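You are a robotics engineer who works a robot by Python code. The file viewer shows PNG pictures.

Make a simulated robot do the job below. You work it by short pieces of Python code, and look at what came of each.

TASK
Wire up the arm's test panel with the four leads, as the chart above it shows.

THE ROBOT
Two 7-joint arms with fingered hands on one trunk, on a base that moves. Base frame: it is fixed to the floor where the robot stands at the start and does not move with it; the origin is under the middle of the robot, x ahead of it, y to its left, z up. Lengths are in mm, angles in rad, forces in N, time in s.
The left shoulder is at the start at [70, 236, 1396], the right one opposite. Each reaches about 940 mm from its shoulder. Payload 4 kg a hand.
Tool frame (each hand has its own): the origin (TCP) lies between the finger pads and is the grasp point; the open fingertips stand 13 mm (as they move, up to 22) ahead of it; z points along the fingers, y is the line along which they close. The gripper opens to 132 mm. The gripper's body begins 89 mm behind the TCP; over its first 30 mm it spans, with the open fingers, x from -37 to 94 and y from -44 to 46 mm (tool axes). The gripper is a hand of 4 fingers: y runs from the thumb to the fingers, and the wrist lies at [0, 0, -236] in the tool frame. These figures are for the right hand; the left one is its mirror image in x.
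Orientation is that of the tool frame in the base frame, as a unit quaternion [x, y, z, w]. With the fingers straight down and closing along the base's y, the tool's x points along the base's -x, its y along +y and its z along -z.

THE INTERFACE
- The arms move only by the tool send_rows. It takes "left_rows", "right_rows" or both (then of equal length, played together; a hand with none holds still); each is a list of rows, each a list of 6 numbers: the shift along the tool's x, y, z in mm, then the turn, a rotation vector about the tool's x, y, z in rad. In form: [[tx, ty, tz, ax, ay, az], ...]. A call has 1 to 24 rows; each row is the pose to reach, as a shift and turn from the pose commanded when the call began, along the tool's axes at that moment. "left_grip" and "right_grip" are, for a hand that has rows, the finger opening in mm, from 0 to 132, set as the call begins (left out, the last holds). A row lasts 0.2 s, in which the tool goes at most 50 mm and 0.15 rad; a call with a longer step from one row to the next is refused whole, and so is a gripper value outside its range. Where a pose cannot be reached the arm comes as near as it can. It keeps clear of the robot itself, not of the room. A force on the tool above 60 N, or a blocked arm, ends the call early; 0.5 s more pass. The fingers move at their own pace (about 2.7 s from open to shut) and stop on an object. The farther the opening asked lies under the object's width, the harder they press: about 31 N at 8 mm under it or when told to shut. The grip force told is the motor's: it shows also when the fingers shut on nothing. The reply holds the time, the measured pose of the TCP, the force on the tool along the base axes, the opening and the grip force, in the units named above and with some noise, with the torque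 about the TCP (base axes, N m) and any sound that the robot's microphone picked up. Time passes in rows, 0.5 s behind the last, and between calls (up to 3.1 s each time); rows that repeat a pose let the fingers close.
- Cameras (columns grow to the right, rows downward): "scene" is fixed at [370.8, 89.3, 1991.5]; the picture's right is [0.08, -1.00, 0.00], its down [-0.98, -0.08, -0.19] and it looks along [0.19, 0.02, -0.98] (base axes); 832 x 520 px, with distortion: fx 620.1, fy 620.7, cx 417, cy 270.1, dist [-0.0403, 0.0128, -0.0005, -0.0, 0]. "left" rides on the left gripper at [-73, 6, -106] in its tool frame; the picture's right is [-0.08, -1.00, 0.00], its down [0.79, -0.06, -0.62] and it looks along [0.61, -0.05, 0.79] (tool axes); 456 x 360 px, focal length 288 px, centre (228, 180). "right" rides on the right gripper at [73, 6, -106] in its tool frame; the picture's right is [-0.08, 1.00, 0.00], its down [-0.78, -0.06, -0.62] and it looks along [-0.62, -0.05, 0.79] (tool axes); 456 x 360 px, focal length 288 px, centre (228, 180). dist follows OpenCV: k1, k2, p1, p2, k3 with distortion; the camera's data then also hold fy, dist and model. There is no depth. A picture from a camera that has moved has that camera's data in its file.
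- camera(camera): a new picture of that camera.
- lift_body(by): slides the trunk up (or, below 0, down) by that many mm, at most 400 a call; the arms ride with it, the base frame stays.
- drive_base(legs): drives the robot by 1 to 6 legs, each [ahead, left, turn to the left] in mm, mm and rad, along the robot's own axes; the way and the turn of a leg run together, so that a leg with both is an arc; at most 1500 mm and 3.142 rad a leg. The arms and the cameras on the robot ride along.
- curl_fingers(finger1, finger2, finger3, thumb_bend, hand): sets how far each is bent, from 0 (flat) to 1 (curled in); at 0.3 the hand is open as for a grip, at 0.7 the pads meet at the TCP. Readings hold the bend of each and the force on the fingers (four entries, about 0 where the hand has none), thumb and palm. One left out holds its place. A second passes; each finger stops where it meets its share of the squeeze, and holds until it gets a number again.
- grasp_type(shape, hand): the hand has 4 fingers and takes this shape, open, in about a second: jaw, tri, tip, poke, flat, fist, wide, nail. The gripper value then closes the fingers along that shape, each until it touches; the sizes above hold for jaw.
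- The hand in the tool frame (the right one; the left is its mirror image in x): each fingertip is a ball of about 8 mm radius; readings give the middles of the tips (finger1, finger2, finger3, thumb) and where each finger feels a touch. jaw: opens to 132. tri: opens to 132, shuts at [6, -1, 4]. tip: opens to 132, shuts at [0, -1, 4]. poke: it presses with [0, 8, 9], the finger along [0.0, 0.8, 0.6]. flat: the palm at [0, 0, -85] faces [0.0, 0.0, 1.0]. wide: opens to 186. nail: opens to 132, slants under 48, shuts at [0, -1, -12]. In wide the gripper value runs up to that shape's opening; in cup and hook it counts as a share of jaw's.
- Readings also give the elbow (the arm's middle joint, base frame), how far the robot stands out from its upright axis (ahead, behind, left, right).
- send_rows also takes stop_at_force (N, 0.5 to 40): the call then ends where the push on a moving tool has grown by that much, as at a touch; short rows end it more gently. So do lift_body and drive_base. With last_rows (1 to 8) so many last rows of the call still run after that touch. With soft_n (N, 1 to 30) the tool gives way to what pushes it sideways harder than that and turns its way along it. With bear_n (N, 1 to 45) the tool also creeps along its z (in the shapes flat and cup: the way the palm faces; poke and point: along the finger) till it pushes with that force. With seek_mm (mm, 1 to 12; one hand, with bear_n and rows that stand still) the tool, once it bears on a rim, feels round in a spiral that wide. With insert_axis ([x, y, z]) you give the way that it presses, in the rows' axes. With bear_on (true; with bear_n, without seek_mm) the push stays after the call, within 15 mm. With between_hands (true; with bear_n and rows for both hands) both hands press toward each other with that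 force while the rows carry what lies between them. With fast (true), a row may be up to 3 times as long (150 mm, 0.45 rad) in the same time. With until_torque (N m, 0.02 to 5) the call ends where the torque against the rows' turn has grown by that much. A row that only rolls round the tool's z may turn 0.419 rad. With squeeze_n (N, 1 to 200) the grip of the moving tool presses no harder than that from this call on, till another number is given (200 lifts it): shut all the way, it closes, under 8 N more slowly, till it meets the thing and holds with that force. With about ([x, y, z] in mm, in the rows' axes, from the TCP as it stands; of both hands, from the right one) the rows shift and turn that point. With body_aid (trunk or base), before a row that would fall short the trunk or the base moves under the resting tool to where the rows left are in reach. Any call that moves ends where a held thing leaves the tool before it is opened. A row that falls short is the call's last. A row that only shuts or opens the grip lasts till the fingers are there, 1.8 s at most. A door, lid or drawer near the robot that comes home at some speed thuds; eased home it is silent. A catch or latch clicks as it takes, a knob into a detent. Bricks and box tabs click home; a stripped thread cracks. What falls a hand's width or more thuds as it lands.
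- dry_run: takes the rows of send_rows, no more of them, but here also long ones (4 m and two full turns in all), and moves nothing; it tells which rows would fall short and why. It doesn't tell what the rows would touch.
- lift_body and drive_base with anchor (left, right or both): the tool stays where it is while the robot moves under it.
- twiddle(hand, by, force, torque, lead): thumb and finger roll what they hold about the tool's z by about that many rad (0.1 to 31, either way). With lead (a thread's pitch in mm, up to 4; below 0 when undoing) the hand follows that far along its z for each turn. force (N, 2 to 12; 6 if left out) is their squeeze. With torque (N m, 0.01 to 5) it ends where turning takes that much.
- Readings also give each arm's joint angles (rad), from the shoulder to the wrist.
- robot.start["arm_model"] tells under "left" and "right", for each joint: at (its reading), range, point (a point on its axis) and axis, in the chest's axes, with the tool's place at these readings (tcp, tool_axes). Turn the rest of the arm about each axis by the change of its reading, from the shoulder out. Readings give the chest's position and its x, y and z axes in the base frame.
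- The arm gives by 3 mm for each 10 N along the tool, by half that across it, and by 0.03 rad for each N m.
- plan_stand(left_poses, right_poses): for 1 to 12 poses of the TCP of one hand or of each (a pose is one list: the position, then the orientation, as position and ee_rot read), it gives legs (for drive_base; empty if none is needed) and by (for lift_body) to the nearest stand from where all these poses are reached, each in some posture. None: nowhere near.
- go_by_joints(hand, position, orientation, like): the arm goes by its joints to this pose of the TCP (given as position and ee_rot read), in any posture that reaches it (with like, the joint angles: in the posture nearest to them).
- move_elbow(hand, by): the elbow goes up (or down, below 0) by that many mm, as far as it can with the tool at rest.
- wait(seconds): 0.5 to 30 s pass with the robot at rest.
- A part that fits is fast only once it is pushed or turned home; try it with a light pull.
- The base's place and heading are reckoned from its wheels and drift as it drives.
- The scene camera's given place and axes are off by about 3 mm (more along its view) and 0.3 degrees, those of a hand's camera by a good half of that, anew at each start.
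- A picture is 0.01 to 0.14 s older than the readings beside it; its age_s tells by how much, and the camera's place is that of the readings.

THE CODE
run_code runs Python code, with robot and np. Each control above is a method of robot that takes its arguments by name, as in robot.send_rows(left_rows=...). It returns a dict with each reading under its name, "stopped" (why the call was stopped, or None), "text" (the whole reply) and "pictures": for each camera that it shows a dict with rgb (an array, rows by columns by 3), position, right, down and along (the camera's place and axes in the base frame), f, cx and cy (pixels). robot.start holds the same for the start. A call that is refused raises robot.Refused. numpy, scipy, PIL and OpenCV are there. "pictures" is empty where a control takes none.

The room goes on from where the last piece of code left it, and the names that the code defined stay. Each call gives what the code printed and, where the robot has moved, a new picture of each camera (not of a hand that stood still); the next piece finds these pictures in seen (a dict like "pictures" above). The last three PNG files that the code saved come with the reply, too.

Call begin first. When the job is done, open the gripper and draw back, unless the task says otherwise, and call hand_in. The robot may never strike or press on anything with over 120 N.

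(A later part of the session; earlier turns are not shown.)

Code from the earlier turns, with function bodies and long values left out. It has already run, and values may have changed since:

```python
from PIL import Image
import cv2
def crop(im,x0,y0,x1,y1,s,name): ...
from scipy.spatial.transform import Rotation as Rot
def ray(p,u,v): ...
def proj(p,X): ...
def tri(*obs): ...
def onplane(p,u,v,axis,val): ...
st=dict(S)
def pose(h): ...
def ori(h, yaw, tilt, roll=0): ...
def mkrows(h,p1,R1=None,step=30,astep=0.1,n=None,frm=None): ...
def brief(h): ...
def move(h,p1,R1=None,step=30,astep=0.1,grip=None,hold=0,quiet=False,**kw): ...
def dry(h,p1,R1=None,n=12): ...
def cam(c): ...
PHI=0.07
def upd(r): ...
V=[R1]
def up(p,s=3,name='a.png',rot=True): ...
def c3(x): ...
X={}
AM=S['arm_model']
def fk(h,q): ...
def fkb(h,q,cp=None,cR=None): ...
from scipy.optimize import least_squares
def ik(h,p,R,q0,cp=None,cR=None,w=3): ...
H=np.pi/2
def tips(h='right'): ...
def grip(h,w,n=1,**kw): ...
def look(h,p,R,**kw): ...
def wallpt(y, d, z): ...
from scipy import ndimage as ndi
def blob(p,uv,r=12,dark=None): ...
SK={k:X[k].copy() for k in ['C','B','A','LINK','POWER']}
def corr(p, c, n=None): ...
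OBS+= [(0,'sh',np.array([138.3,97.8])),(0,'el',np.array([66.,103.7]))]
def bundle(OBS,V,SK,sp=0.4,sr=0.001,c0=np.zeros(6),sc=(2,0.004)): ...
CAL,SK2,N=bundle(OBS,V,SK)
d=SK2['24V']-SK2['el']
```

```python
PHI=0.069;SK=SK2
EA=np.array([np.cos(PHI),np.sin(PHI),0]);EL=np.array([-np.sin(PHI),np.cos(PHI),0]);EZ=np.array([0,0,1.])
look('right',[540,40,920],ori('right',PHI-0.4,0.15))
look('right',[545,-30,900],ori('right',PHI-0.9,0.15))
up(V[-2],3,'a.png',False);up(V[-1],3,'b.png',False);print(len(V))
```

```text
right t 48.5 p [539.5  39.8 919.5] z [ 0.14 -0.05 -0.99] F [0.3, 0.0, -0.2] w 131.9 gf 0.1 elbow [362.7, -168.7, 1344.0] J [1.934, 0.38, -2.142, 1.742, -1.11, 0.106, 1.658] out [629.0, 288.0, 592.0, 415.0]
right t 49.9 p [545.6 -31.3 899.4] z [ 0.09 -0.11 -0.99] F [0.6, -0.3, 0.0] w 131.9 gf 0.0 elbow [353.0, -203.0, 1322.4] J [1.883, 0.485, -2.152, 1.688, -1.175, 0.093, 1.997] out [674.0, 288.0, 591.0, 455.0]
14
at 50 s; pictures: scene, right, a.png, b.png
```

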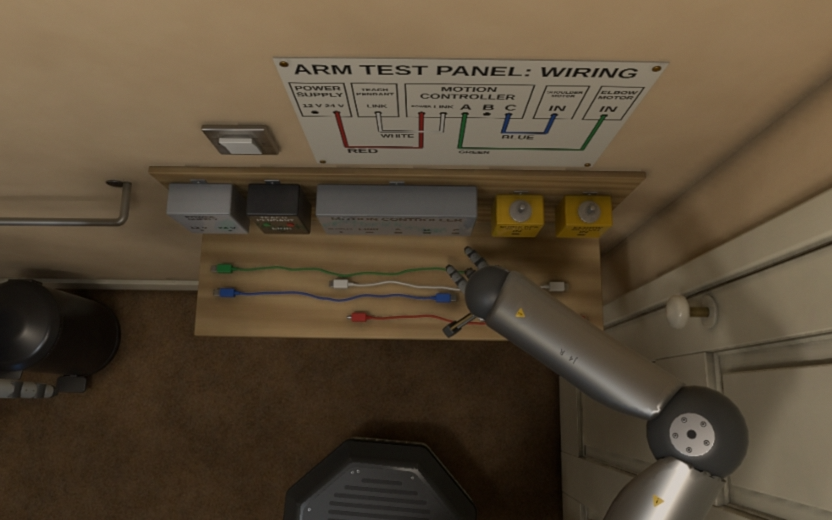

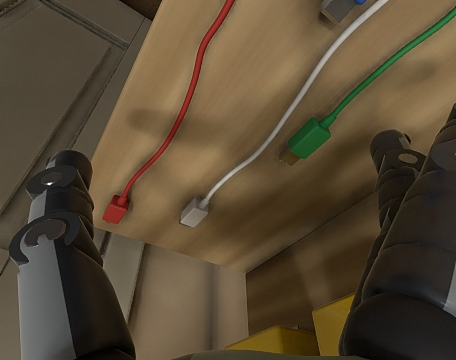

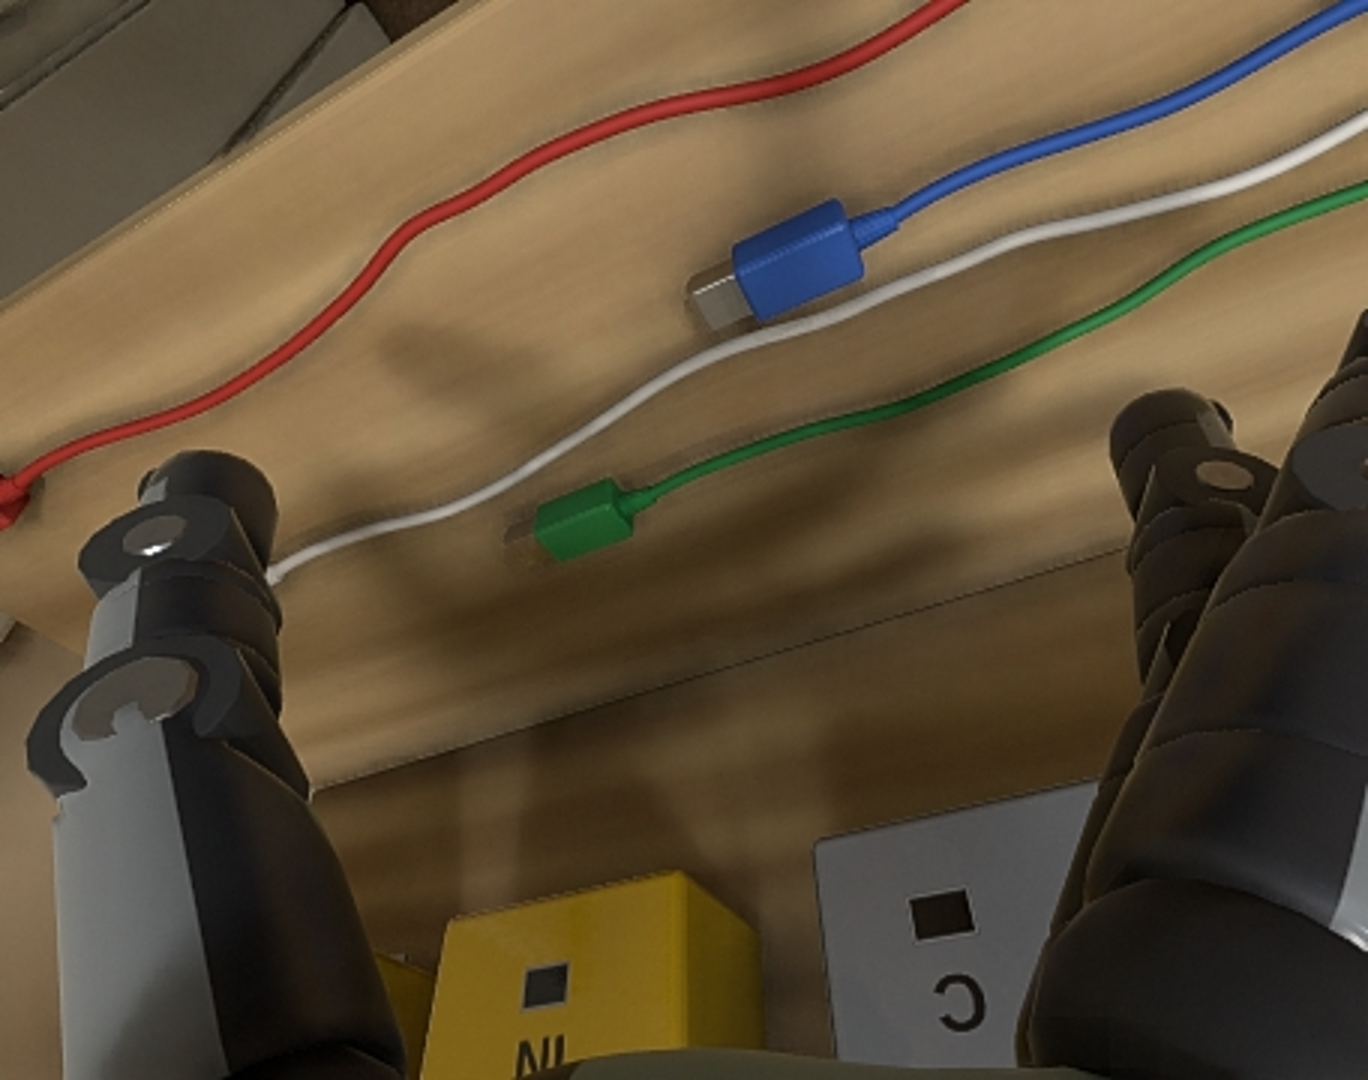

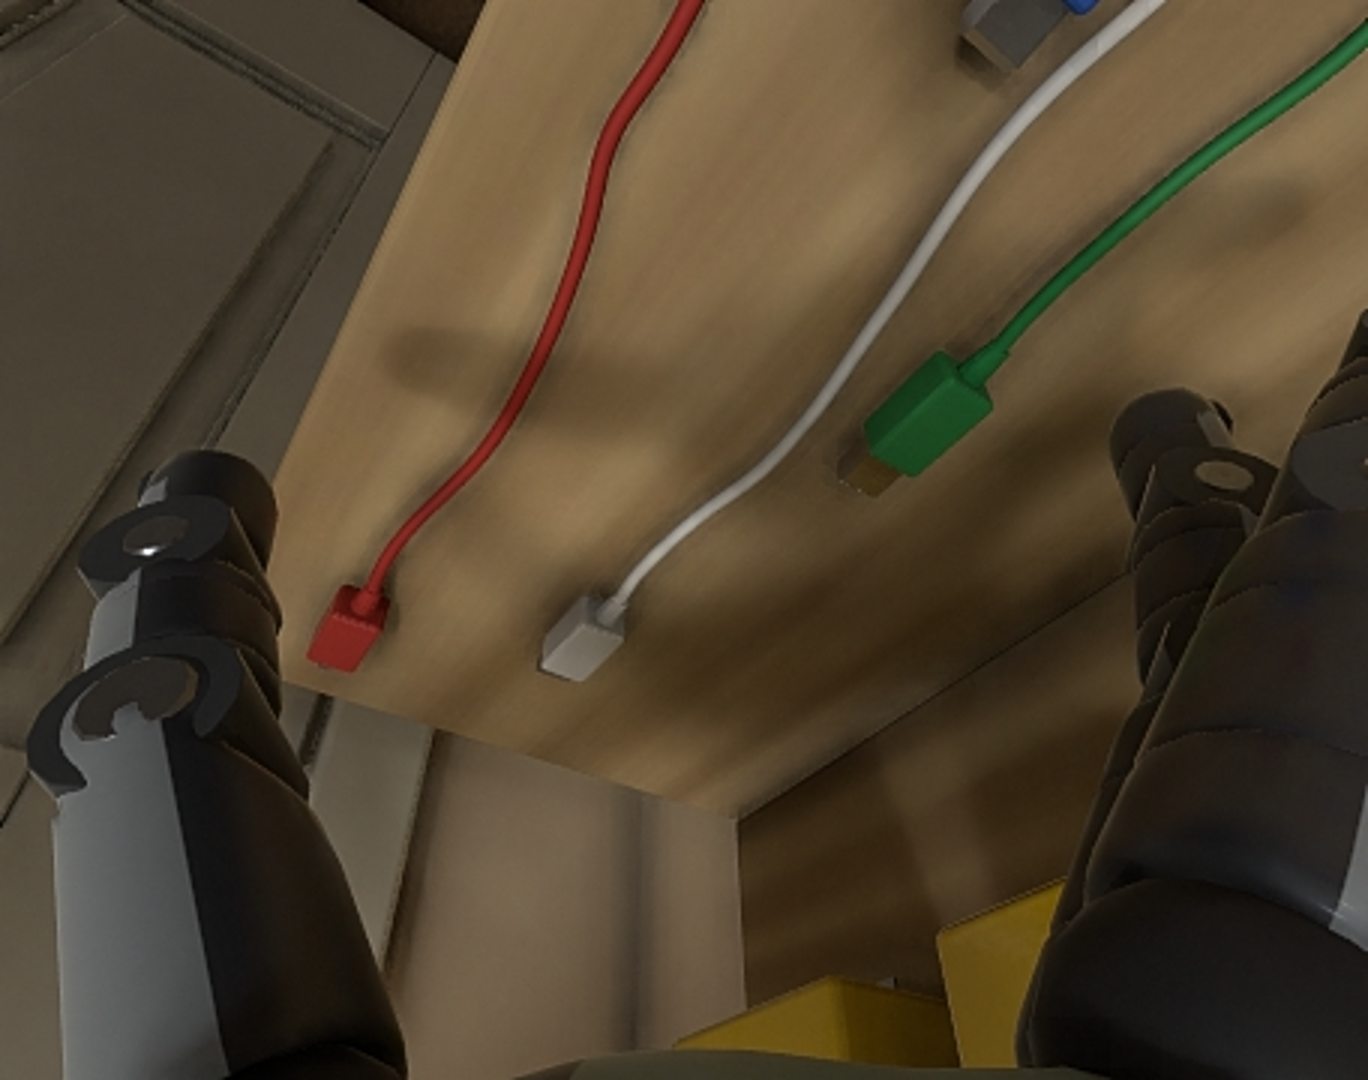

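```python
def cmap(p,col):
    im=p['rgb'].astype(float)+3;r,g,b=im[...,0],im[...,1],im[...,2];s=r+g+b
    if col=='green':return (g-r)/s, 0.06
    if col=='blue':return (b-r)/s, 0.02
    if col=='red':return (r-g)/s, 0.24
    if col=='white':return (b-r)/s, -0.10
def edges(p,col,uv,r,th=None):
    m,t=cmap(p,col);t=t if th is None else th
    u,v=int(uv[0]),int(uv[1]);x0,y0=max(0,u-r),max(0,v-r);w=m[y0:v+r,x0:u+r]
    if w.size==0:return np.zeros((0,2))
    W=cv2.resize(w,None,fx=4,fy=4,interpolation=cv2.INTER_LINEAR)
    cs,_=cv2.findContours((W>t).astype(np.uint8),cv2.RETR_EXTERNAL,cv2.CHAIN_APPROX_NONE)
    if not cs:return np.zeros((0,2))
    c=max(cs,key=cv2.contourArea)[:,0,:].astype(float)
    ok=(c[:,0]>1)&(c[:,1]>1)&(c[:,0]<W.shape[1]-2)&(c[:,1]<W.shape[0]-2)
    return ((c[ok]+0.5)/4-0.5+[x0,y0])[::3]
def projn(p,Xs):
    d=Xs-p['position'];z=d@p['along'];return np.c_[p['cx']+p['f']*(d@p['right'])/z,p['cy']+p['f']*(d@p['down'])/z] if 'dist' not in p else np.array([proj(p,x) for x in Xs])
SG=np.array([[a,b,c] for a in(-1,1) for b in(-1,1) for c in(-1,1)],float)
def boxpts(c,R,dim,rad=1.2):
    h=np.array(dim)/2;L=[]
    for s in SG:
        for e in np.r_[np.eye(3),[[.577]*3]]:L.append(s*(h-rad)+s*e*rad)
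    return c+np.array(L)@R.T
from scipy.spatial import ConvexHull
def hulldist(P2,E):
    eq=ConvexHull(P2).equations;return (E@eq[:,:2].T+eq[:,2]).max(1)
def Rz(a):return Rot.from_euler('z',a).as_matrix()
def draw(p,boxes,uv,r,s=8,E=None,pts=None):
    u,v=int(uv[0]),int(uv[1]);im=cv2.copyMakeBorder(p['rgb'],200,200,200,200,0)[v+200-r:v+200+r,u+200-r:u+200+r]
    im=cv2.resize(np.clip(255*(im/255.)**0.75,0,255).astype(np.uint8),None,fx=s,fy=s,interpolation=cv2.INTER_CUBIC)
    T=lambda q:tuple(int(round(a)) for a in (np.array(q)-[u-r,v-r]+0.5)*s-0.5)
    for c,R,dim in boxes:
        P=projn(p,c+(SG*np.array(dim)/2)@R.T)
        for i in range(8):
            for j in range(i):
                if (SG[i]!=SG[j]).sum()==1:cv2.line(im,T(P[i]),T(P[j]),(255,255,0),1,cv2.LINE_AA)
    if E is not None:
        for e in E:cv2.circle(im,T(e),1,(255,0,255),-1)
    if pts is not None:
        for e in pts:cv2.drawMarker(im,T(proj(p,e)),(0,255,255),cv2.MARKER_CROSS,12,1)
    return im
def fitplug(views,col,c0,yaw0,dim0,freedim=True,freez=True,show='a.png',th=None):
    C=[corr(p,CAL) for p in views];c0=np.array(c0,float)
    rr=[int(p['f']*26/((c0-p['position'])@p['along']))+4 for p in C]
    E=[edges(p,col,proj(p,c0),r,th) for p,r in zip(C,rr)]
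    def f(x):
        B=boxpts(x[:3],Rz(x[3]),x[4:7])
        return np.r_[np.concatenate([hulldist(projn(p,B),e) for p,e in zip(C,E)]),(x[4:7]-dim0)*(0.01 if freedim else 30),(x[2]-c0[2])*(0.01 if freez else 30)]
    x=np.r_[c0,yaw0,dim0]
    for fs in (2,0.7,0.4):x=least_squares(f,x,loss='cauchy',f_scale=fs,x_scale=[1,1,1,.05,1,1,1]).x
    if show:Image.fromarray(np.hstack([cv2.resize(draw(p,[(x[:3],Rz(x[3]),x[4:7])],proj(p,x[:3]),r+4,E=e),(400,400),interpolation=cv2.INTER_AREA) for p,e,r in zip(C,E,rr)])).save(show)
    print(col,'c',x[:3],'yaw-PHI',round(x[3]-PHI,3),'dim',x[4:7]);return x
g0=tri((corr(V[12],CAL),194,173),(corr(V[13],CAL),309,138))[0];print(g0)
GR=fitplug([V[12],V[13],V[11],V[2]],'green',g0,PHI-H,[28,18,13])
b0=tri((corr(V[12],CAL),266,87),(corr(V[1],CAL),184,39))[0];print(b0)
BR=fitplug([V[12],V[1],V[9],V[10]],'blue',b0,PHI-H,[28,18,13],show='b.png')
```

```text
[619.28 -26.8  828.91]
green c [620.27 -23.71 826.52] yaw-PHI -1.575 dim [36.8  15.27 13.62]
[567.15  59.92 821.14]
blue c [563.96  62.62 825.62] yaw-PHI -1.576 dim [33.97 15.31 14.94]
at 50 s; pictures: a.png, b.png
```

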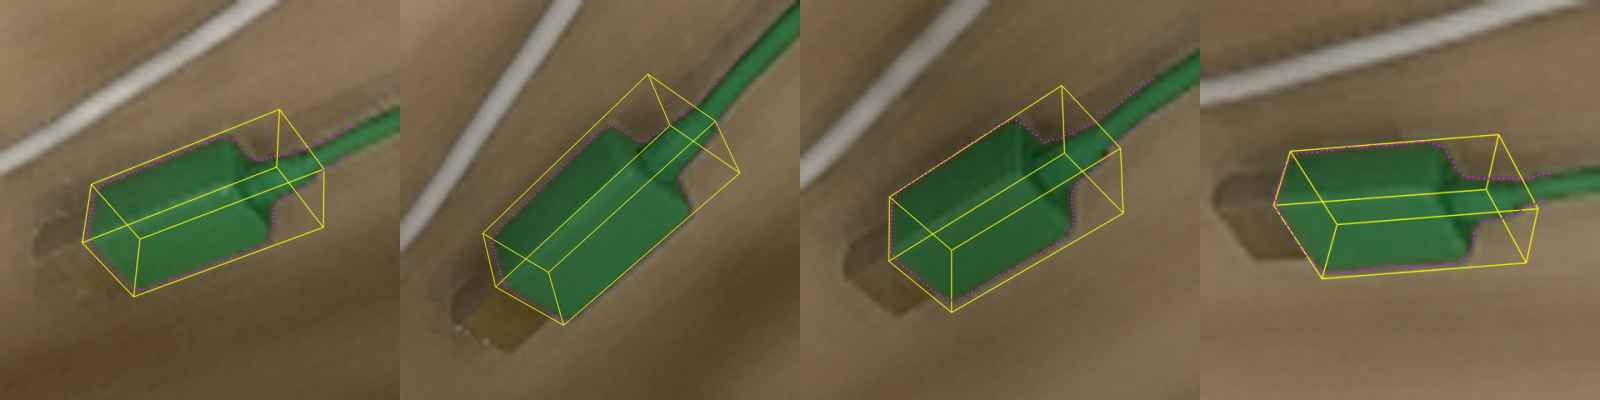

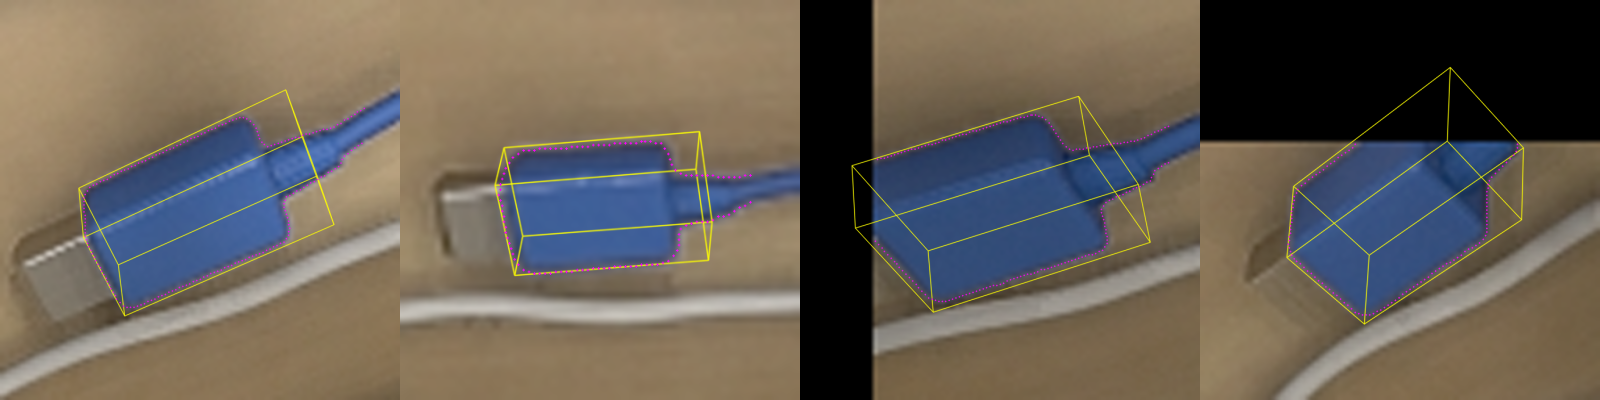

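```python
TH=np.linspace(0,2*np.pi,12,endpoint=False)
def cone(c,R,x0,r0,x1,r1):
    return c+np.r_[np.c_[np.full(12,x0),r0*np.cos(TH),r0*np.sin(TH)],np.c_[np.full(12,x1),r1*np.cos(TH),r1*np.sin(TH)]]@R.T
def plugdist(p,c,R,dim,e):
    a=hulldist(projn(p,boxpts(c,R,dim)),e);L=dim[0]/2
    b=hulldist(projn(p,cone(c,R,-L,3.6,-L-10,2.7)),e);d=hulldist(projn(p,cone(c,R,-L-8,2,-L-40,2)),e)
    return np.minimum(a,np.minimum(b,d))
def fitplug(views,col,c0,yaw0,dim0,freedim=True,freez=True,show='a.png',th=None):
    C=[corr(p,CAL) for p in views];c0=np.array(c0,float)
    rr=[int(p['f']*23/((c0-p['position'])@p['along']))+3 for p in C]
    E=[edges(p,col,proj(p,c0),r,th) for p,r in zip(C,rr)]
    def f(x):
        return np.r_[np.concatenate([plugdist(p,x[:3],Rz(x[3]),x[4:7],e) for p,e in zip(C,E)]),(x[4:7]-dim0)*(0.01 if freedim else 300),(x[2]-c0[2])*(0.01 if freez else 300)]
    x=np.r_[c0,yaw0,dim0]
    for fs in (2,0.7,0.4):x=least_squares(f,x,loss='soft_l1' if fs>1 else 'arctan',f_scale=fs*2,x_scale=[1,1,1,.05,1,1,1]).x
    if show:Image.fromarray(np.hstack([cv2.resize(draw(p,[(x[:3],Rz(x[3]),x[4:7])],proj(p,x[:3]),r+8,E=e),(400,400),interpolation=cv2.INTER_AREA) for p,e,r in zip(C,E,rr)])).save(show)
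    print(col,'c',x[:3],'yaw-PHI',round(x[3]-PHI,3),'dim',x[4:7]);return x
GR=fitplug([V[12],V[13],V[11],V[2]],'green',[620.5,-28,826.5],PHI-H,[27,15,14])
BR=fitplug([V[12],V[1],V[9],V[10]],'blue',[564,59,826],PHI-H,[27,15,14],show='b.png')
GL=fitplug([V[6],V[7],V[8]],'green',tri((corr(V[6],CAL),391,20),(corr(V[7],CAL),315,96),(corr(V[8],CAL),386,107))[0],PHI+H,GR[4:],freedim=False,show='c.png')
c12=corr(V[12],CAL);c13=corr(V[13],CAL)
print('corner',tri((c13,c3(738),c3(820)),(corr(V[11],CAL),134,152),(corr(V[1],CAL),c3(66),c3(429))))
print([onplane(c12,c3(u),c3(v),2,819.5) for u,v in [(312,790),(1120,549),(0,310),(500,0)]])
```

```text
green c [619.61 -27.56 827.56] yaw-PHI -1.571 dim [27.74 15.44 13.65]
blue c [564.03  59.74 825.79] yaw-PHI -1.579 dim [28.05 15.48 14.69]
green c [585.86 484.41 827.87] yaw-PHI 1.5 dim [27.74 15.44 13.65]
corner (array([ 737.15, -235.85,  817.84]), [1.69, 1.69, 0.08])
[array([ 735.14, -236.03,  819.5 ]), array([712.72, 126.15, 819.5 ]), array([ 498.6 , -131.12,  819.5 ]), array([490.34,  22.8 , 819.5 ])]
at 50 s; pictures: a.png, b.png, c.png
```

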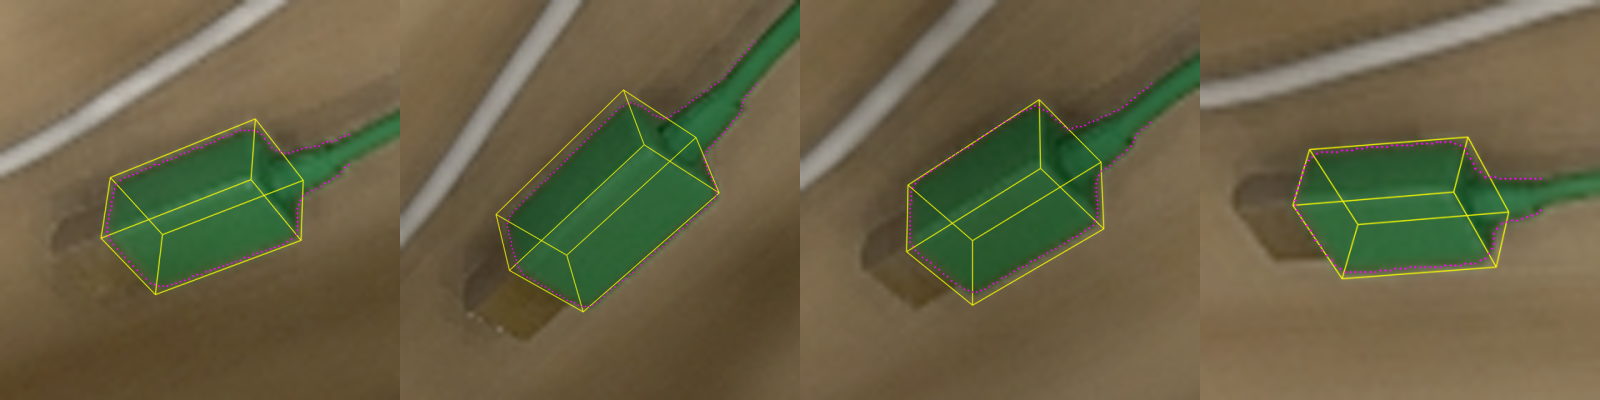

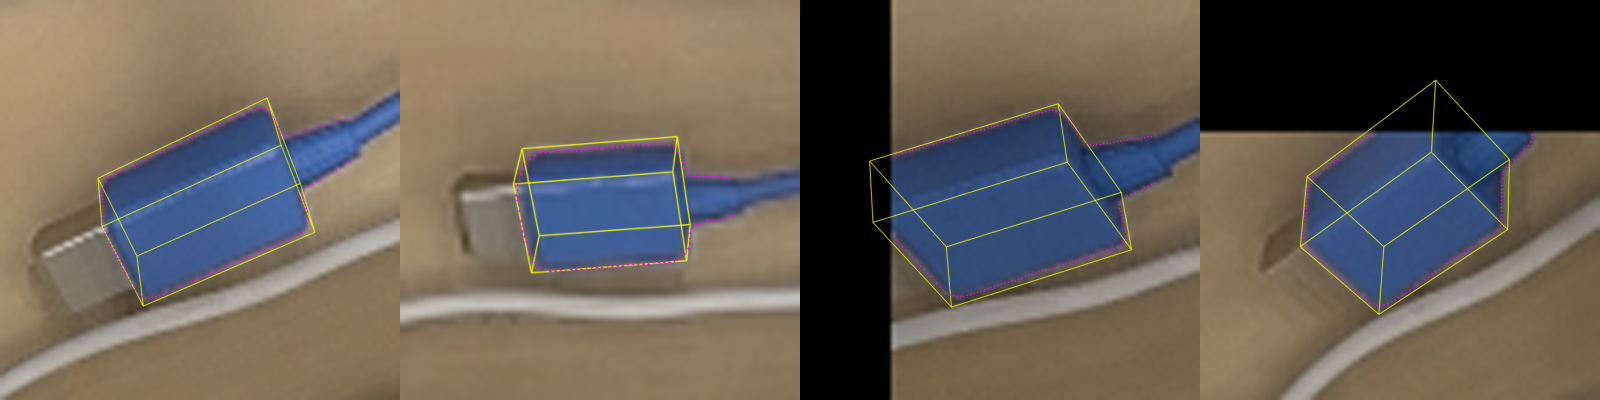

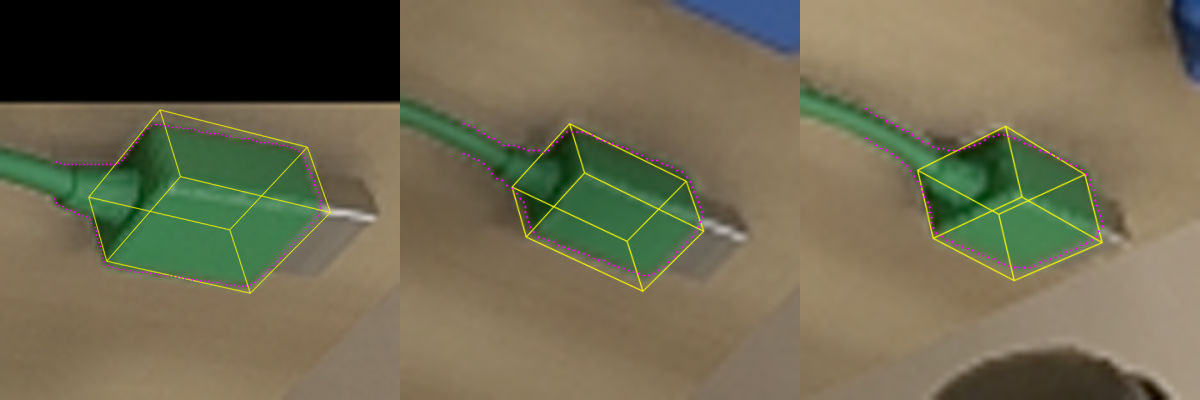

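```python
def W(a,l,z):return a*EA+l*EL+z*EZ
def AL(p):return np.array([p@EA,p@EL,p[2]])
for k in SK:print(k,AL(SK[k]))
def scan(h,p,R,cp,hd=0,n=40):
    rg=np.array(AM[h]['range']);mid=rg.mean(1);hw=(rg[:,1]-rg[:,0])/2;out=[]
    for q3 in np.arange(-2.5,1.01,0.35):
        def f(x):
            q=np.r_[x[:2],q3,x[2:]];a,b,P=fkb(h,q,np.array(cp),Rz(hd));return np.r_[a-p,300*Rot.from_matrix(b.T@R).as_rotvec()]
        i=[0,1,3,4,5,6];best=None
        for q7 in (1.5,-1):
            s=least_squares(f,[0.6-0.5*q3,0.2,1.2,-0.3,-0.8,q7],bounds=(rg[i,0],rg[i,1]))
            if s.cost<1:
                q=np.r_[s.x[:2],q3,s.x[2:]];best=q;break
        if best is not None:print('    ',best,'mg',round(np.min(hw-abs(best-mid)),2),'elbow',fkb(h,best,np.array(cp),Rz(hd))[2][3].round())
for cp in ([-19,174,1245],[-19,174,1400],[-19,260,1400]):
    print(cp,'el');scan('right',SK['el']-24*EA,ori('right',PHI,0.58),cp)
print('pick R');scan('right',np.array([564,66,833]),ori('right',PHI-H,0.58),[-19,174,1400])
```

```text
C [660.64   4.36 945.55]
B [660.77  54.24 945.66]
A [660.53 104.11 945.93]
LINK [660.97 154.1  945.89]
POWER [661.19 204.17 945.97]
pend [660.95 303.81 946.4 ]
24V [661.13 399.17 946.66]
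sh [ 661.34 -101.42  944.88]
el [ 661.22 -216.96  944.49]
[-19, 174, 1245] el
     [ 2.1   0.85 -2.5   1.72 -0.59 -0.13  0.75] mg 0.07 elbow [ 269. -312. 1346.]
     [ 1.89  0.97 -2.15  1.7  -0.77 -0.21  0.62] mg 0.42 elbow [ 258. -335. 1297.]
     [ 1.65  1.03 -1.8   1.68 -0.91 -0.29  0.52] mg 0.55 elbow [ 251. -345. 1255.]
     [ 1.4   1.04 -1.45  1.67 -1.04 -0.37  0.43] mg 0.43 elbow [ 247. -347. 1216.]
     [ 1.16  1.   -1.1   1.64 -1.16 -0.46  0.35] mg 0.31 elbow [ 245. -341. 1175.]
     [ 0.95  0.92 -0.75  1.62 -1.29 -0.58  0.26] mg 0.17 elbow [ 245. -326. 1131.]
     [ 0.78  0.76 -0.4   1.58 -1.46 -0.75  0.15] mg 0.01 elbow [ 249. -295. 1081.]
     [ 0.5  -0.04  0.3   1.75  0.2  -1.68 -2.13] mg 0.33 elbow [240. -59. 956.]
     [ 0.62 -0.14  0.65  1.68 -0.92 -1.71 -1.36] mg 0.26 elbow [269. -32. 979.]
[-19, 174, 1400] el
     [ 1.71  0.75 -2.5   1.52 -0.3  -0.24  0.68] mg 0.07 elbow [ 313. -288. 1412.]
     [ 1.52  0.88 -2.15  1.5  -0.45 -0.29  0.5 ] mg 0.42 elbow [ 287. -314. 1372.]
     [ 1.31  0.94 -1.8   1.49 -0.57 -0.36  0.34] mg 0.77 elbow [ 266. -326. 1334.]
     [ 1.08  0.95 -1.45  1.48 -0.67 -0.43  0.2 ] mg 0.79 elbow [ 248. -328. 1297.]
     [ 0.85  0.92 -1.1   1.46 -0.76 -0.51  0.05] mg 0.71 elbow [ 231. -322. 1258.]
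     [ 0.65  0.84 -0.75  1.45 -0.84 -0.62 -0.11] mg 0.62 elbow [ 215. -306. 1216.]
     [ 0.48  0.69 -0.4   1.44 -0.92 -0.76 -0.33] mg 0.55 elbow [ 200. -274. 1169.]
     [ 0.37  0.47 -0.05  1.43 -0.94 -0.96 -0.63] mg 0.53 elbow [ 190. -218. 1122.]
     [ 0.33  0.15  0.3   1.47 -0.73 -1.2  -1.2 ] mg 0.55 elbow [ 187. -123. 1087.]
     [ 0.56 -0.32  0.65  1.48  0.67 -1.22 -2.95] mg 0.06 elbow [ 247.   29. 1130.]
[-19, 260, 1400] el
     [ 1.69  0.88 -2.5   1.4  -0.25 -0.09  0.53] mg 0.07 elbow [ 282. -234. 1404.]
     [ 1.51  0.98 -2.15  1.39 -0.4  -0.14  0.35] mg 0.42 elbow [ 259. -252. 1370.]
     [ 1.3   1.03 -1.8   1.38 -0.53 -0.19  0.21] mg 0.77 elbow [ 241. -260. 1339.]
     [ 1.07  1.04 -1.45  1.36 -0.63 -0.26  0.08] mg 0.84 elbow [ 226. -261. 1308.]
     [ 0.86  1.01 -1.1   1.35 -0.72 -0.33 -0.06] mg 0.74 elbow [ 213. -257. 1275.]
     [ 0.66  0.94 -0.75  1.33 -0.82 -0.44 -0.21] mg 0.65 elbow [ 201. -244. 1239.]
     [ 0.51  0.81 -0.4   1.31 -0.91 -0.58 -0.4 ] mg 0.56 elbow [ 193. -220. 1197.]
     [ 0.41  0.62 -0.05  1.29 -0.98 -0.77 -0.65] mg 0.49 elbow [ 190. -177. 1153.]
     [ 0.39  0.37  0.3   1.3  -0.95 -1.02 -1.01] mg 0.51 elbow [ 197. -111. 1116.]
     [ 0.45  0.02  0.65  1.39 -0.45 -1.29 -1.85] mg 0.42 elbow [ 220.   -1. 1099.]
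     [ 0.81 -0.24  1.    1.32  0.84 -1.15  2.88] mg 0.12 elbow [ 308.   80. 1177.]
pick R
     [ 1.02 -0.33 -1.1   0.03 -0.93 -1.17  1.52] mg 0.0 elbow [ 326.   77. 1246.]
     [ 0.76 -0.37 -0.75  0.28  0.92 -1.37 -0.23] mg 0.03 elbow [ 282.   83. 1189.]
at 50 s; pictures: none, as the robot has not moved
```

```python
ALLP={'pGL':([586,478,833],1.0),'pBL':([545,470,833],H),'pWL':([568,258,833],H),'pRL':([508,222,833],H),'pGR':([620,-22,833],-0.95),'pBR':([564,66,833],-H),'pWR':([597,-160,833],-H),'pRR':([535,-200,833],-H),'pR150':([550,150,833],-H)}
for k in ('24V','pend','POWER','LINK','A','C','sh','el'):ALLP[k]=(SK[k]-24*EA,0)
for cp in ([40,290,1245],[80,290,1245],[80,290,1180],[100,300,1300]):
    print(cp);s=''
    for k,(p,y) in ALLP.items():
        q,e,mg,el=ik('right',np.array(p),ori('right',PHI+y,0.58),np.array([1.8,0.3,-2,1.6,-1,0,1.5-y*.8]),np.array(cp),np.eye(3))
        s+=f' {k}:{e:.0f}/{mg:.2f}/y{el[1]:.0f}'
    print('  ',s)
print(ik('right',np.array([564,66,833]),ori('right',PHI-H,0.58),np.array([1.8,0.3,-2,1.6,-1,0,2.7]),np.array([80,290,1245]),np.eye(3)))
```

```text
[40, 290, 1245]
    pGL:0/0.49/y52 pBL:0/0.51/y46 pWL:0/0.56/y-121 pRL:0/0.56/y-173 pGR:0/0.20/y-101 pBR:0/0.12/y51 pWR:0/0.12/y-128 pRR:0/0.11/y-184 pR150:0/0.05/y122 24V:0/0.15/y167 pend:0/0.32/y82 POWER:0/0.36/y-20 LINK:0/0.36/y-75 A:0/0.36/y-128 C:0/0.38/y-212 sh:0/0.44/y-259 el:0/0.50/y-278
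[80, 290, 1245]
    pGL:0/0.52/y43 pBL:0/0.55/y31 pWL:0/0.57/y-141 pRL:0/0.54/y-188 pGR:0/0.19/y-104 pBR:0/0.00/y40 pWR:0/0.12/y-146 pRR:0/0.09/y-200 pR150:11/0.00/y103 24V:0/0.12/y177 pend:0/0.31/y95 POWER:0/0.34/y-9 LINK:0/0.34/y-68 A:0/0.34/y-128 C:0/0.35/y-223 sh:0/0.42/y-271 el:0/0.51/y-288
[80, 290, 1180]
    pGL:0/0.51/y45 pBL:0/0.57/y26 pWL:0/0.54/y-149 pRL:0/0.44/y-196 pGR:0/0.19/y-99 pBR:0/0.00/y32 pWR:0/0.10/y-144 pRR:0/0.07/y-198 pR150:14/0.00/y100 24V:0/0.13/y174 pend:0/0.33/y90 POWER:0/0.35/y-12 LINK:0/0.34/y-68 A:0/0.32/y-125 C:0/0.30/y-219 sh:0/0.30/y-271 el:0/0.34/y-288
[100, 300, 1300]
    pGL:0/0.55/y41 pBL:0/0.58/y33 pWL:0/0.59/y-135 pRL:0/0.59/y-181 pGR:0/0.19/y-113 pBR:0/0.00/y31 pWR:0/0.13/y-151 pRR:0/0.12/y-204 pR150:16/0.00/y103 24V:0/0.13/y183 pend:0/0.29/y103 POWER:0/0.33/y-6 LINK:0/0.34/y-71 A:0/0.35/y-136 C:0/0.35/y-228 sh:0/0.44/y-267 el:0/0.65/y-280
(array([ 1.75,  0.1 , -2.36,  1.68, -1.37,  0.04,  3.  ]), np.float64(0.09940153143376847), np.float64(5.653255641391297e-13), array([ 490.98,   39.92, 1288.09]))
at 50 s; pictures: none, as the robot has not moved
```

```python
for cp,hd in (([40,330,1300],0),([40,330,1300],-0.25),([60,330,1330],-0.35),([60,300,1330],-0.45)):
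    print(cp,hd);s=''
    for k,(p,y) in ALLP.items():
        q,e,mg,el=ik('right',np.array(p),ori('right',PHI+y,0.58),np.array([1.8,0.3,-2,1.6,-1,0,1.5-y*.8]),np.array(cp),Rz(hd))
        s+=f' {k}:{e:.0f}/{mg:.2f}/y{el[1]:.0f}'
    print('  ',s)
dry('left',[200,760,1130])
```

```text
[40, 330, 1300] 0
    pGL:0/0.58/y60 pBL:0/0.59/y58 pWL:0/0.57/y-93 pRL:0/0.58/y-144 pGR:0/0.23/y-105 pBR:0/0.11/y55 pWR:0/0.15/y-110 pRR:0/0.15/y-165 pR150:0/0.08/y127 24V:0/0.26/y169 pend:0/0.33/y79 POWER:0/0.37/y-30 LINK:0/0.38/y-84 A:0/0.41/y-131 C:0/0.48/y-195 sh:0/0.57/y-226 el:0/0.63/y-238
[40, 330, 1300] -0.25
    pGL:0/0.25/y92 pBL:0/0.21/y100 pWL:0/0.55/y-52 pRL:0/0.55/y-116 pGR:0/0.25/y-86 pBR:0/0.06/y71 pWR:0/0.14/y-73 pRR:0/0.17/y-136 pR150:0/0.00/y138 24V:0/0.05/y151 pend:0/0.29/y66 POWER:0/0.40/y-28 LINK:0/0.43/y-74 A:0/0.45/y-115 C:0/0.50/y-174 sh:0/0.55/y-208 el:0/0.58/y-221
[60, 330, 1330] -0.35
    pGL:0/0.15/y107 pBL:0/0.08/y119 pWL:0/0.52/y-35 pRL:0/0.55/y-103 pGR:0/0.62/y-64 pBR:0/0.02/y73 pWR:0/0.51/y-68 pRR:0/0.18/y-130 pR150:7/0.00/y132 24V:0/0.07/y149 pend:0/0.23/y57 POWER:0/0.40/y-33 LINK:0/0.44/y-76 A:0/0.47/y-114 C:0/0.53/y-168 sh:0/0.58/y-200 el:0/0.61/y-213
[60, 300, 1330] -0.45
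    pGL:15/0.00/y106 pBL:28/0.00/y92 pWL:0/0.29/y-17 pRL:0/0.54/y-98 pGR:0/0.54/y-70 pBR:7/0.00/y77 pWR:0/0.51/y-74 pRR:0/0.15/y-129 pR150:42/0.00/y76 24V:23/0.00/y124 pend:0/0.11/y87 POWER:0/0.31/y-31 LINK:0/0.42/y-73 A:0/0.46/y-111 C:0/0.52/y-170 sh:0/0.57/y-206 el:0/0.60/y-223
left hand would fall short: row 11, 12 (row 11: joint 2, 7 at its end (1 is at the shoulder); short by 5.0 mm and 0.0 rad; another posture of the arm reaches the last pose; with body_aid the robot looks for a place from which the rows are in reach)
left fingertips at the last pose, as now bent (base frame): [[223.0, 835.0, 1125.0], [200.0, 835.0, 1125.0], [177.0, 835.0, 1125.0], [200.0, 685.0, 1126.0]]
at 50 s; pictures: scene
```

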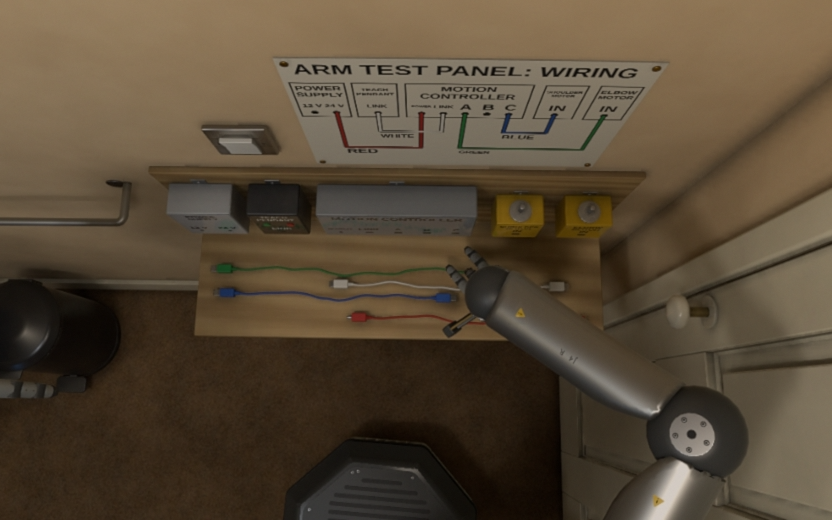

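```python
FA=661.0;ZS=819.6
# obstacles in (a,l,z): boxes
OB={'ctrl':([FA,-21,925],[720,230,1041]),'pend':([FA-5,262,925],[720,345,1058]),'ps':([FA,365,925],[720,480,1050]),'sh':([FA,-142,925],[720,-60,1040]),'el':([FA,-258,925],[720,-176,1040]),'wall':([718,-900,0],[900,2000,2500]),'shelf':([488,-290,790],[720,490,ZS])}
def handpts(w=20):
    y=w/2+9;P=[([0,y,4.5],9,'f2'),([0,-y,3.3],9,'th'),([0,y+22,-14],12,'f2k'),([0,-y-20,-14],13,'thk'),([0,max(50,y+15),-40],13,'f2k2'),([0,-max(52,y+15),-42],14,'thk2')]
    for x in(-23,23):P+=[([x,102,-12.4],9,'sp'),([x,82,-35],11,'spk'),([x,60,-60],12,'spk2')]
    for x in(-32,32):
        for yy in(-38,38):
            for z in(-95,-130):P.append(([x,yy,z],8,'body'))
    P+=[([80,6,-106],20,'cam'),([0,0,-180],48,'wr1'),([0,0,-236],62,'wr2')]
    return P
def clear(p,R,w=20,n=4):
    out=[]
    for q,r,nm in handpts(w):
        x=AL(p+R@np.array(q,float))
        for k,(lo,hi) in OB.items():
            out.append((round(float(np.linalg.norm(np.maximum(0,np.maximum(np.array(lo)-x,x-np.array(hi))))-r),1),nm,k))
    return sorted(out)[:n]
print(clear(*pose('right'),132))
move('right',[490,-10,930],ori('right',PHI-0.7,0.3))
move('right',[490,60,980],ori('right',PHI-0.3,0.5),grip=60)
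upd(robot.lift_body(by=55));brief('right')
r=upd(robot.drive_base(legs=[[60,160,0]]));brief('right');print(st['robot x, y, heading'],st['chest position'],st['chest axes'],st['left_position'])
```

```text
[(18.8, 'sp', 'ctrl'), (33.5, 'f2k', 'ctrl'), (33.7, 'spk', 'ctrl'), (37.9, 'sp', 'sh')]
right t 51.1 p [491.  -10.  931.7] z [ 0.24 -0.18 -0.95] F [0.6, -0.5, -0.4] w 131.9 gf 0.0 elbow [347.0, -199.1, 1359.6] J [1.979, 0.473, -2.138, 2.033, -1.239, -0.098, 2.122] out [603.0, 288.0, 592.0, 446.0]
right t 52.7 p [489.3  61.1 979.5] z [ 0.47 -0.11 -0.88] F [0.0, 0.0, 0.3] w 66.5 gf 0.1 elbow [345.9, -148.0, 1398.1] J [2.086, 0.323, -2.087, 2.18, -1.239, -0.239, 2.019] out [562.0, 288.0, 592.0, 394.0]
right t 54.0 p [ 489.    61.2 1033.4] z [ 0.47 -0.11 -0.88] F [0.2, 0.0, -0.7] w 60.2 gf 0.0 elbow [345.7, -150.5, 1452.1] J [2.084, 0.325, -2.086, 2.182, -1.241, -0.239, 2.021] out [563.0, 288.0, 592.0, 394.0]
right t 56.0 p [ 548.7  222.6 1033.3] z [ 0.47 -0.11 -0.88] F [-0.4, -0.1, 0.6] w 60.2 gf 0.3 elbow [407.0, 10.8, 1452.8] J [2.084, 0.325, -2.084, 2.182, -1.239, -0.239, 2.021] out [564.0, 288.0, 594.0, 392.0]
[35.6, 332.9, -0.0] [40.0, 334.2, 1300.6] [[1.0, -0.0018, -0.0033], [0.0018, 1.0, -0.0029], [0.0033, 0.0029, 1.0]] [399.5, 841.0, 1184.0]
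at 56 s; pictures: scene, right, left
```

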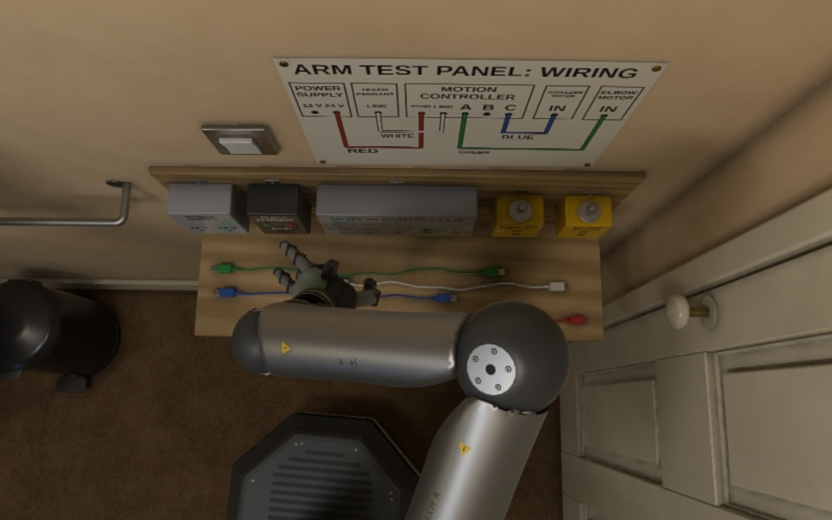

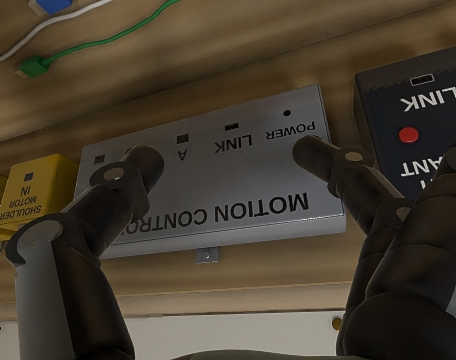

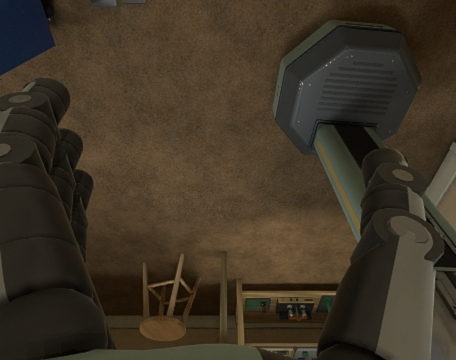

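```python
def sockobs(i,pr=True):
    p=corr(V[i],CAL);o=[]
    for k,x in SK.items():
        d=(x-p['position'])@p['along']
        if d<50:continue
        uv=proj(p,x);b=blob(p,uv,r=int(288*10.5/d) if k not in('POWER','24V') else int(288*7/d)+2,dark=25 if k=='pend' else None)
        if b is not None:
            o.append((i,k,b[0]))
            if pr:
                a,dd=ray(p,*b[0]);t=(x@EA-a@EA)/(dd@EA);print(i,k,b[0],round(b[1]*(d/288)**2),(b[0]-uv).round(1),'on face d(l,z)',(AL(a+t*dd)-AL(x))[1:])
    return o
n0=len(V)
look('right',W(585,200,965),ori('right',PHI,0.58),grip=100)
look('right',W(585,80,965),ori('right',PHI,0.58))
look('right',W(585,-40,965),ori('right',PHI,0.58))
look('right',W(585,-130,965),ori('right',PHI-0.15,0.58))
O2=sum([sockobs(i) for i in range(n0,len(V))],[])
```

```text
right t 57.5 p [570.1 236.9 965.6] z [ 0.55  0.04 -0.84] F [0.8, -0.8, 0.1] w 99.4 gf 0.0 elbow [425.1, -8.7, 1397.1] J [1.927, 0.367, -2.203, 2.142, -1.004, -0.555, 1.614] out [555.0, 288.0, 592.0, 410.0]
right t 58.9 p [577.7 120.8 964.1] z [ 0.55  0.04 -0.84] F [0.2, -0.6, 0.1] w 99.5 gf 0.0 elbow [351.4, -147.6, 1356.0] J [1.854, 0.841, -2.171, 2.201, -0.913, -0.609, 1.14] out [563.0, 288.0, 592.0, 555.0]
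right t 60.5 p [586.6  -0.7 966.8] z [ 0.55  0.04 -0.84] F [0.3, 0.8, -0.6] w 99.5 gf 0.0 elbow [244.7, -225.6, 1320.4] J [1.859, 1.237, -2.14, 2.135, -0.82, -0.469, 0.667] out [572.0, 288.0, 592.0, 633.0]
right t 62.1 p [592.7 -86.7 964. ] z [ 0.54 -0.04 -0.84] F [-0.2, -0.2, 0.0] w 99.5 gf 0.1 elbow [200.8, -237.7, 1315.7] J [1.915, 1.358, -2.199, 2.025, -0.803, -0.421, 0.59] out [592.0, 288.0, 591.0, 645.0]
14 LINK [174.24 180.29] 65 [-0.8  0.1] on face d(l,z) [-0.56  0.06]
14 POWER [242.35 176.1 ] 27 [-0.6  0.2] on face d(l,z) [-0.45  0.14]
15 C [130.33 184.77] 103 [-0.4  1.3] on face d(l,z) [-0.2   1.03]
15 B [197.28 180.56] 103 [-0.   1.4] on face d(l,z) [-0.04  1.09]
15 A [265.76 176.21] 103 [0.4 1.4] on face d(l,z) [0.17 1.09]
15 LINK [335.75 171.77] 65 [0.8 1.5] on face d(l,z) [0.35 1.15]
16 C [294.54 170.58] 103 [-2.8  0.9] on face d(l,z) [-2.05  0.52]
16 sh [151.02 179.79] 105 [-2.1  0.9] on face d(l,z) [-1.55  0.58]
17 sh [286.17 173.03] 108 [ 0.4 -0.1] on face d(l,z) [ 0.26 -0.01]
17 el [135.67 189.21] 103 [-0.5  0. ] on face d(l,z) [-0.46 -0.01]
at 62 s; pictures: scene, right, left
```

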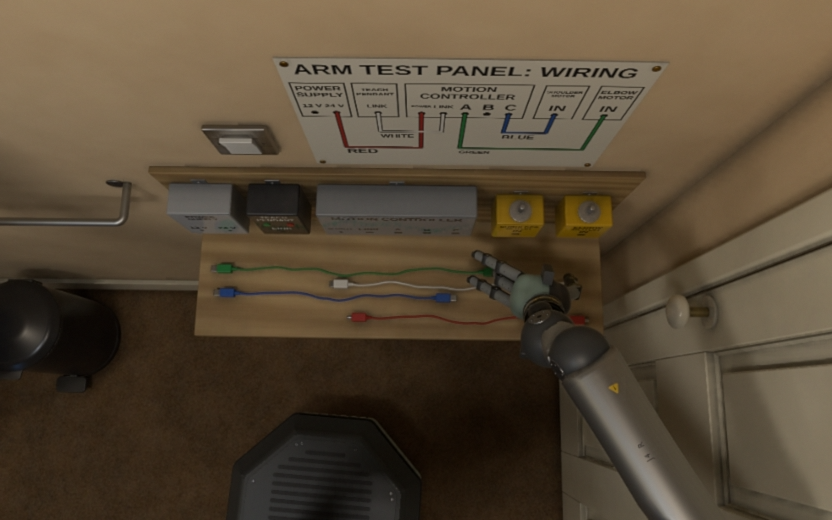

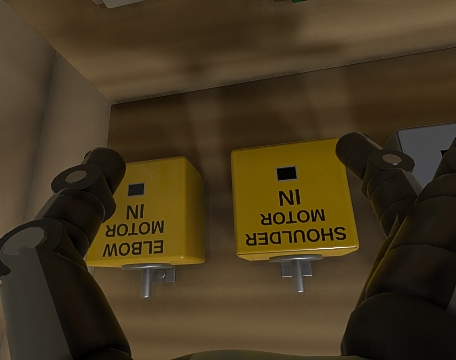

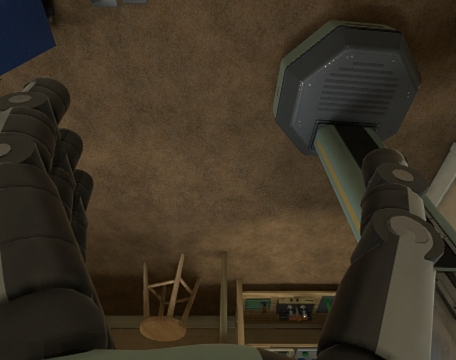

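```python
def tipsw(h='right'):
    p,R=pose(h);return np.array([AL(p+R@np.array(t)) for t in st[h+'_fingertips']])
def rel(h,d,n=None,step=5,hold=0,**kw):
    p,R=pose(h);rows=mkrows(h,p+np.array(d,float),R,step=step,n=n);rows+=[rows[-1]]*hold
    return upd(robot.send_rows(**{h+'_rows':rows},**kw))
Rt=ori('right',PHI-0.92,0.35)
print(clear(W(556,-110,833),Rt,5))
move('right',W(550,-110,900),ori('right',PHI-0.5,0.45),grip=8)
move('right',W(556,-110,845),Rt,hold=3)
rel('right',[0,0,-16],step=0.8,stop_at_force=2.5);brief('right');print(tipsw());print(st['text'])
```

```text
[(0.2, 'f2', 'shelf'), (1.3, 'th', 'shelf'), (8.2, 'sp', 'shelf'), (13.6, 'thk', 'shelf')]
right t 63.4 p [555.9 -73.3 899.6] z [ 0.4  -0.18 -0.9 ] F [0.4, -0.2, 0.7] w 47.7 gf 0.1 elbow [261.5, -214.8, 1305.6] J [1.723, 1.176, -2.145, 2.011, -0.967, -0.553, 1.155] out [589.0, 288.0, 591.0, 625.0]
right t 65.2 p [562.2 -70.5 845.6] z [ 0.23 -0.26 -0.94] F [0.5, -0.1, -0.1] w 7.4 gf 0.0 elbow [325.6, -174.9, 1287.0] J [1.576, 0.956, -2.087, 1.768, -1.093, -0.442, 1.639] out [628.0, 288.0, 591.0, 585.0]
STOPPED: stopped in row 14 (right hand): the force on the tool changed by as much as was asked; the commanded pose now lies on the row's line, as far along as the tool got
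  >> stopped in row 14 (right hand): the force on the tool changed by as much as was asked; the commanded pose now lies on the row's line, as far along as the tool got
right t 68.5 p [562.4 -70.  836.6] z [ 0.22 -0.26 -0.94] F [-0.3, -0.4, 0.5] w 7.4 gf 0.1 elbow [327.1, -173.9, 1280.9] J [1.553, 0.949, -2.087, 1.752, -1.07, -0.45, 1.628] out [630.0, 288.0, 591.0, 583.0]
[[ 619.11  -29.62  835.39]
 [ 566.5  -103.12  831.62]
 [ 648.64  -60.02  855.95]
 [ 545.57 -118.38  832.95]]
t: 68.5
left_position: [397.9, 837.6, 1185.4]
left_ee_rot: [0.001, 1.0, -0.001, -0.001]
left_wrist_force: [-0.6, 0.9, -0.6]
left_ft_torque: [-0.02, -0.01, 0.01]
left_gripper_width: 131.4
left_gripper_force: 0.0
left_shape: jaw
left_bend: [0.3, 0.3, 0.3, 0.3]
left_finger forces: [0.0, 0.0, 0.0, 0.1, 0.0, 0.0]
left_fingertips: [[-22.9, 74.3, 5.4], [0.2, 74.1, 5.1], [23.6, 73.7, 4.8], [-0.4, -76.2, 3.9]]
left_joint angles: [0.155, 2.349, -0.199, 1.997, -1.204, 0.693, -2.726]
left_elbow: [96.4, 820.0, 1543.3]
right_position: [562.4, -70.0, 836.6]
right_ee_rot: [0.404, 0.898, -0.073, 0.158]
right_wrist_force: [-0.3, -0.4, 0.5]
right_ft_torque: [0.03, -0.03, -0.01]
right_gripper_width: 7.4
right_gripper_force: 0.1
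right_shape: tip
right_bend: [0.05, 0.67, 0.02, 0.68]
right_finger forces: [0.0, 0.0, 0.2, 0.0, 0.1, 0.1]
right_fingertips: [[23.1, 98.0, -7.5], [-0.1, 11.5, 5.3], [-23.5, 102.8, -12.4], [0.1, -14.4, 3.9]]
right_joint angles: [1.553, 0.949, -2.087, 1.752, -1.07, -0.45, 1.628]
right_elbow: [327.1, -173.9, 1280.9]
right joints allow a turn about the tool's z of: [1.396, -4.712]
trunk travel left (down, up): [-778.0, 162.0]
robot x, y, heading: [35.5, 332.9, -0.0]
stands out: [630.0, 288.0, 591.0, 583.0]
chest position: [37.9, 331.0, 1298.9]
chest axes: [[1.0, -0.0021, -0.0026], [0.0021, 1.0, -0.0003], [0.0026, 0.0003, 1.0]]
stopped in row 14 (right hand): the force on the tool changed by as much as was asked; the commanded pose now lies on the row's line, as far along as the tool got
at 68 s; pictures: scene, right
```

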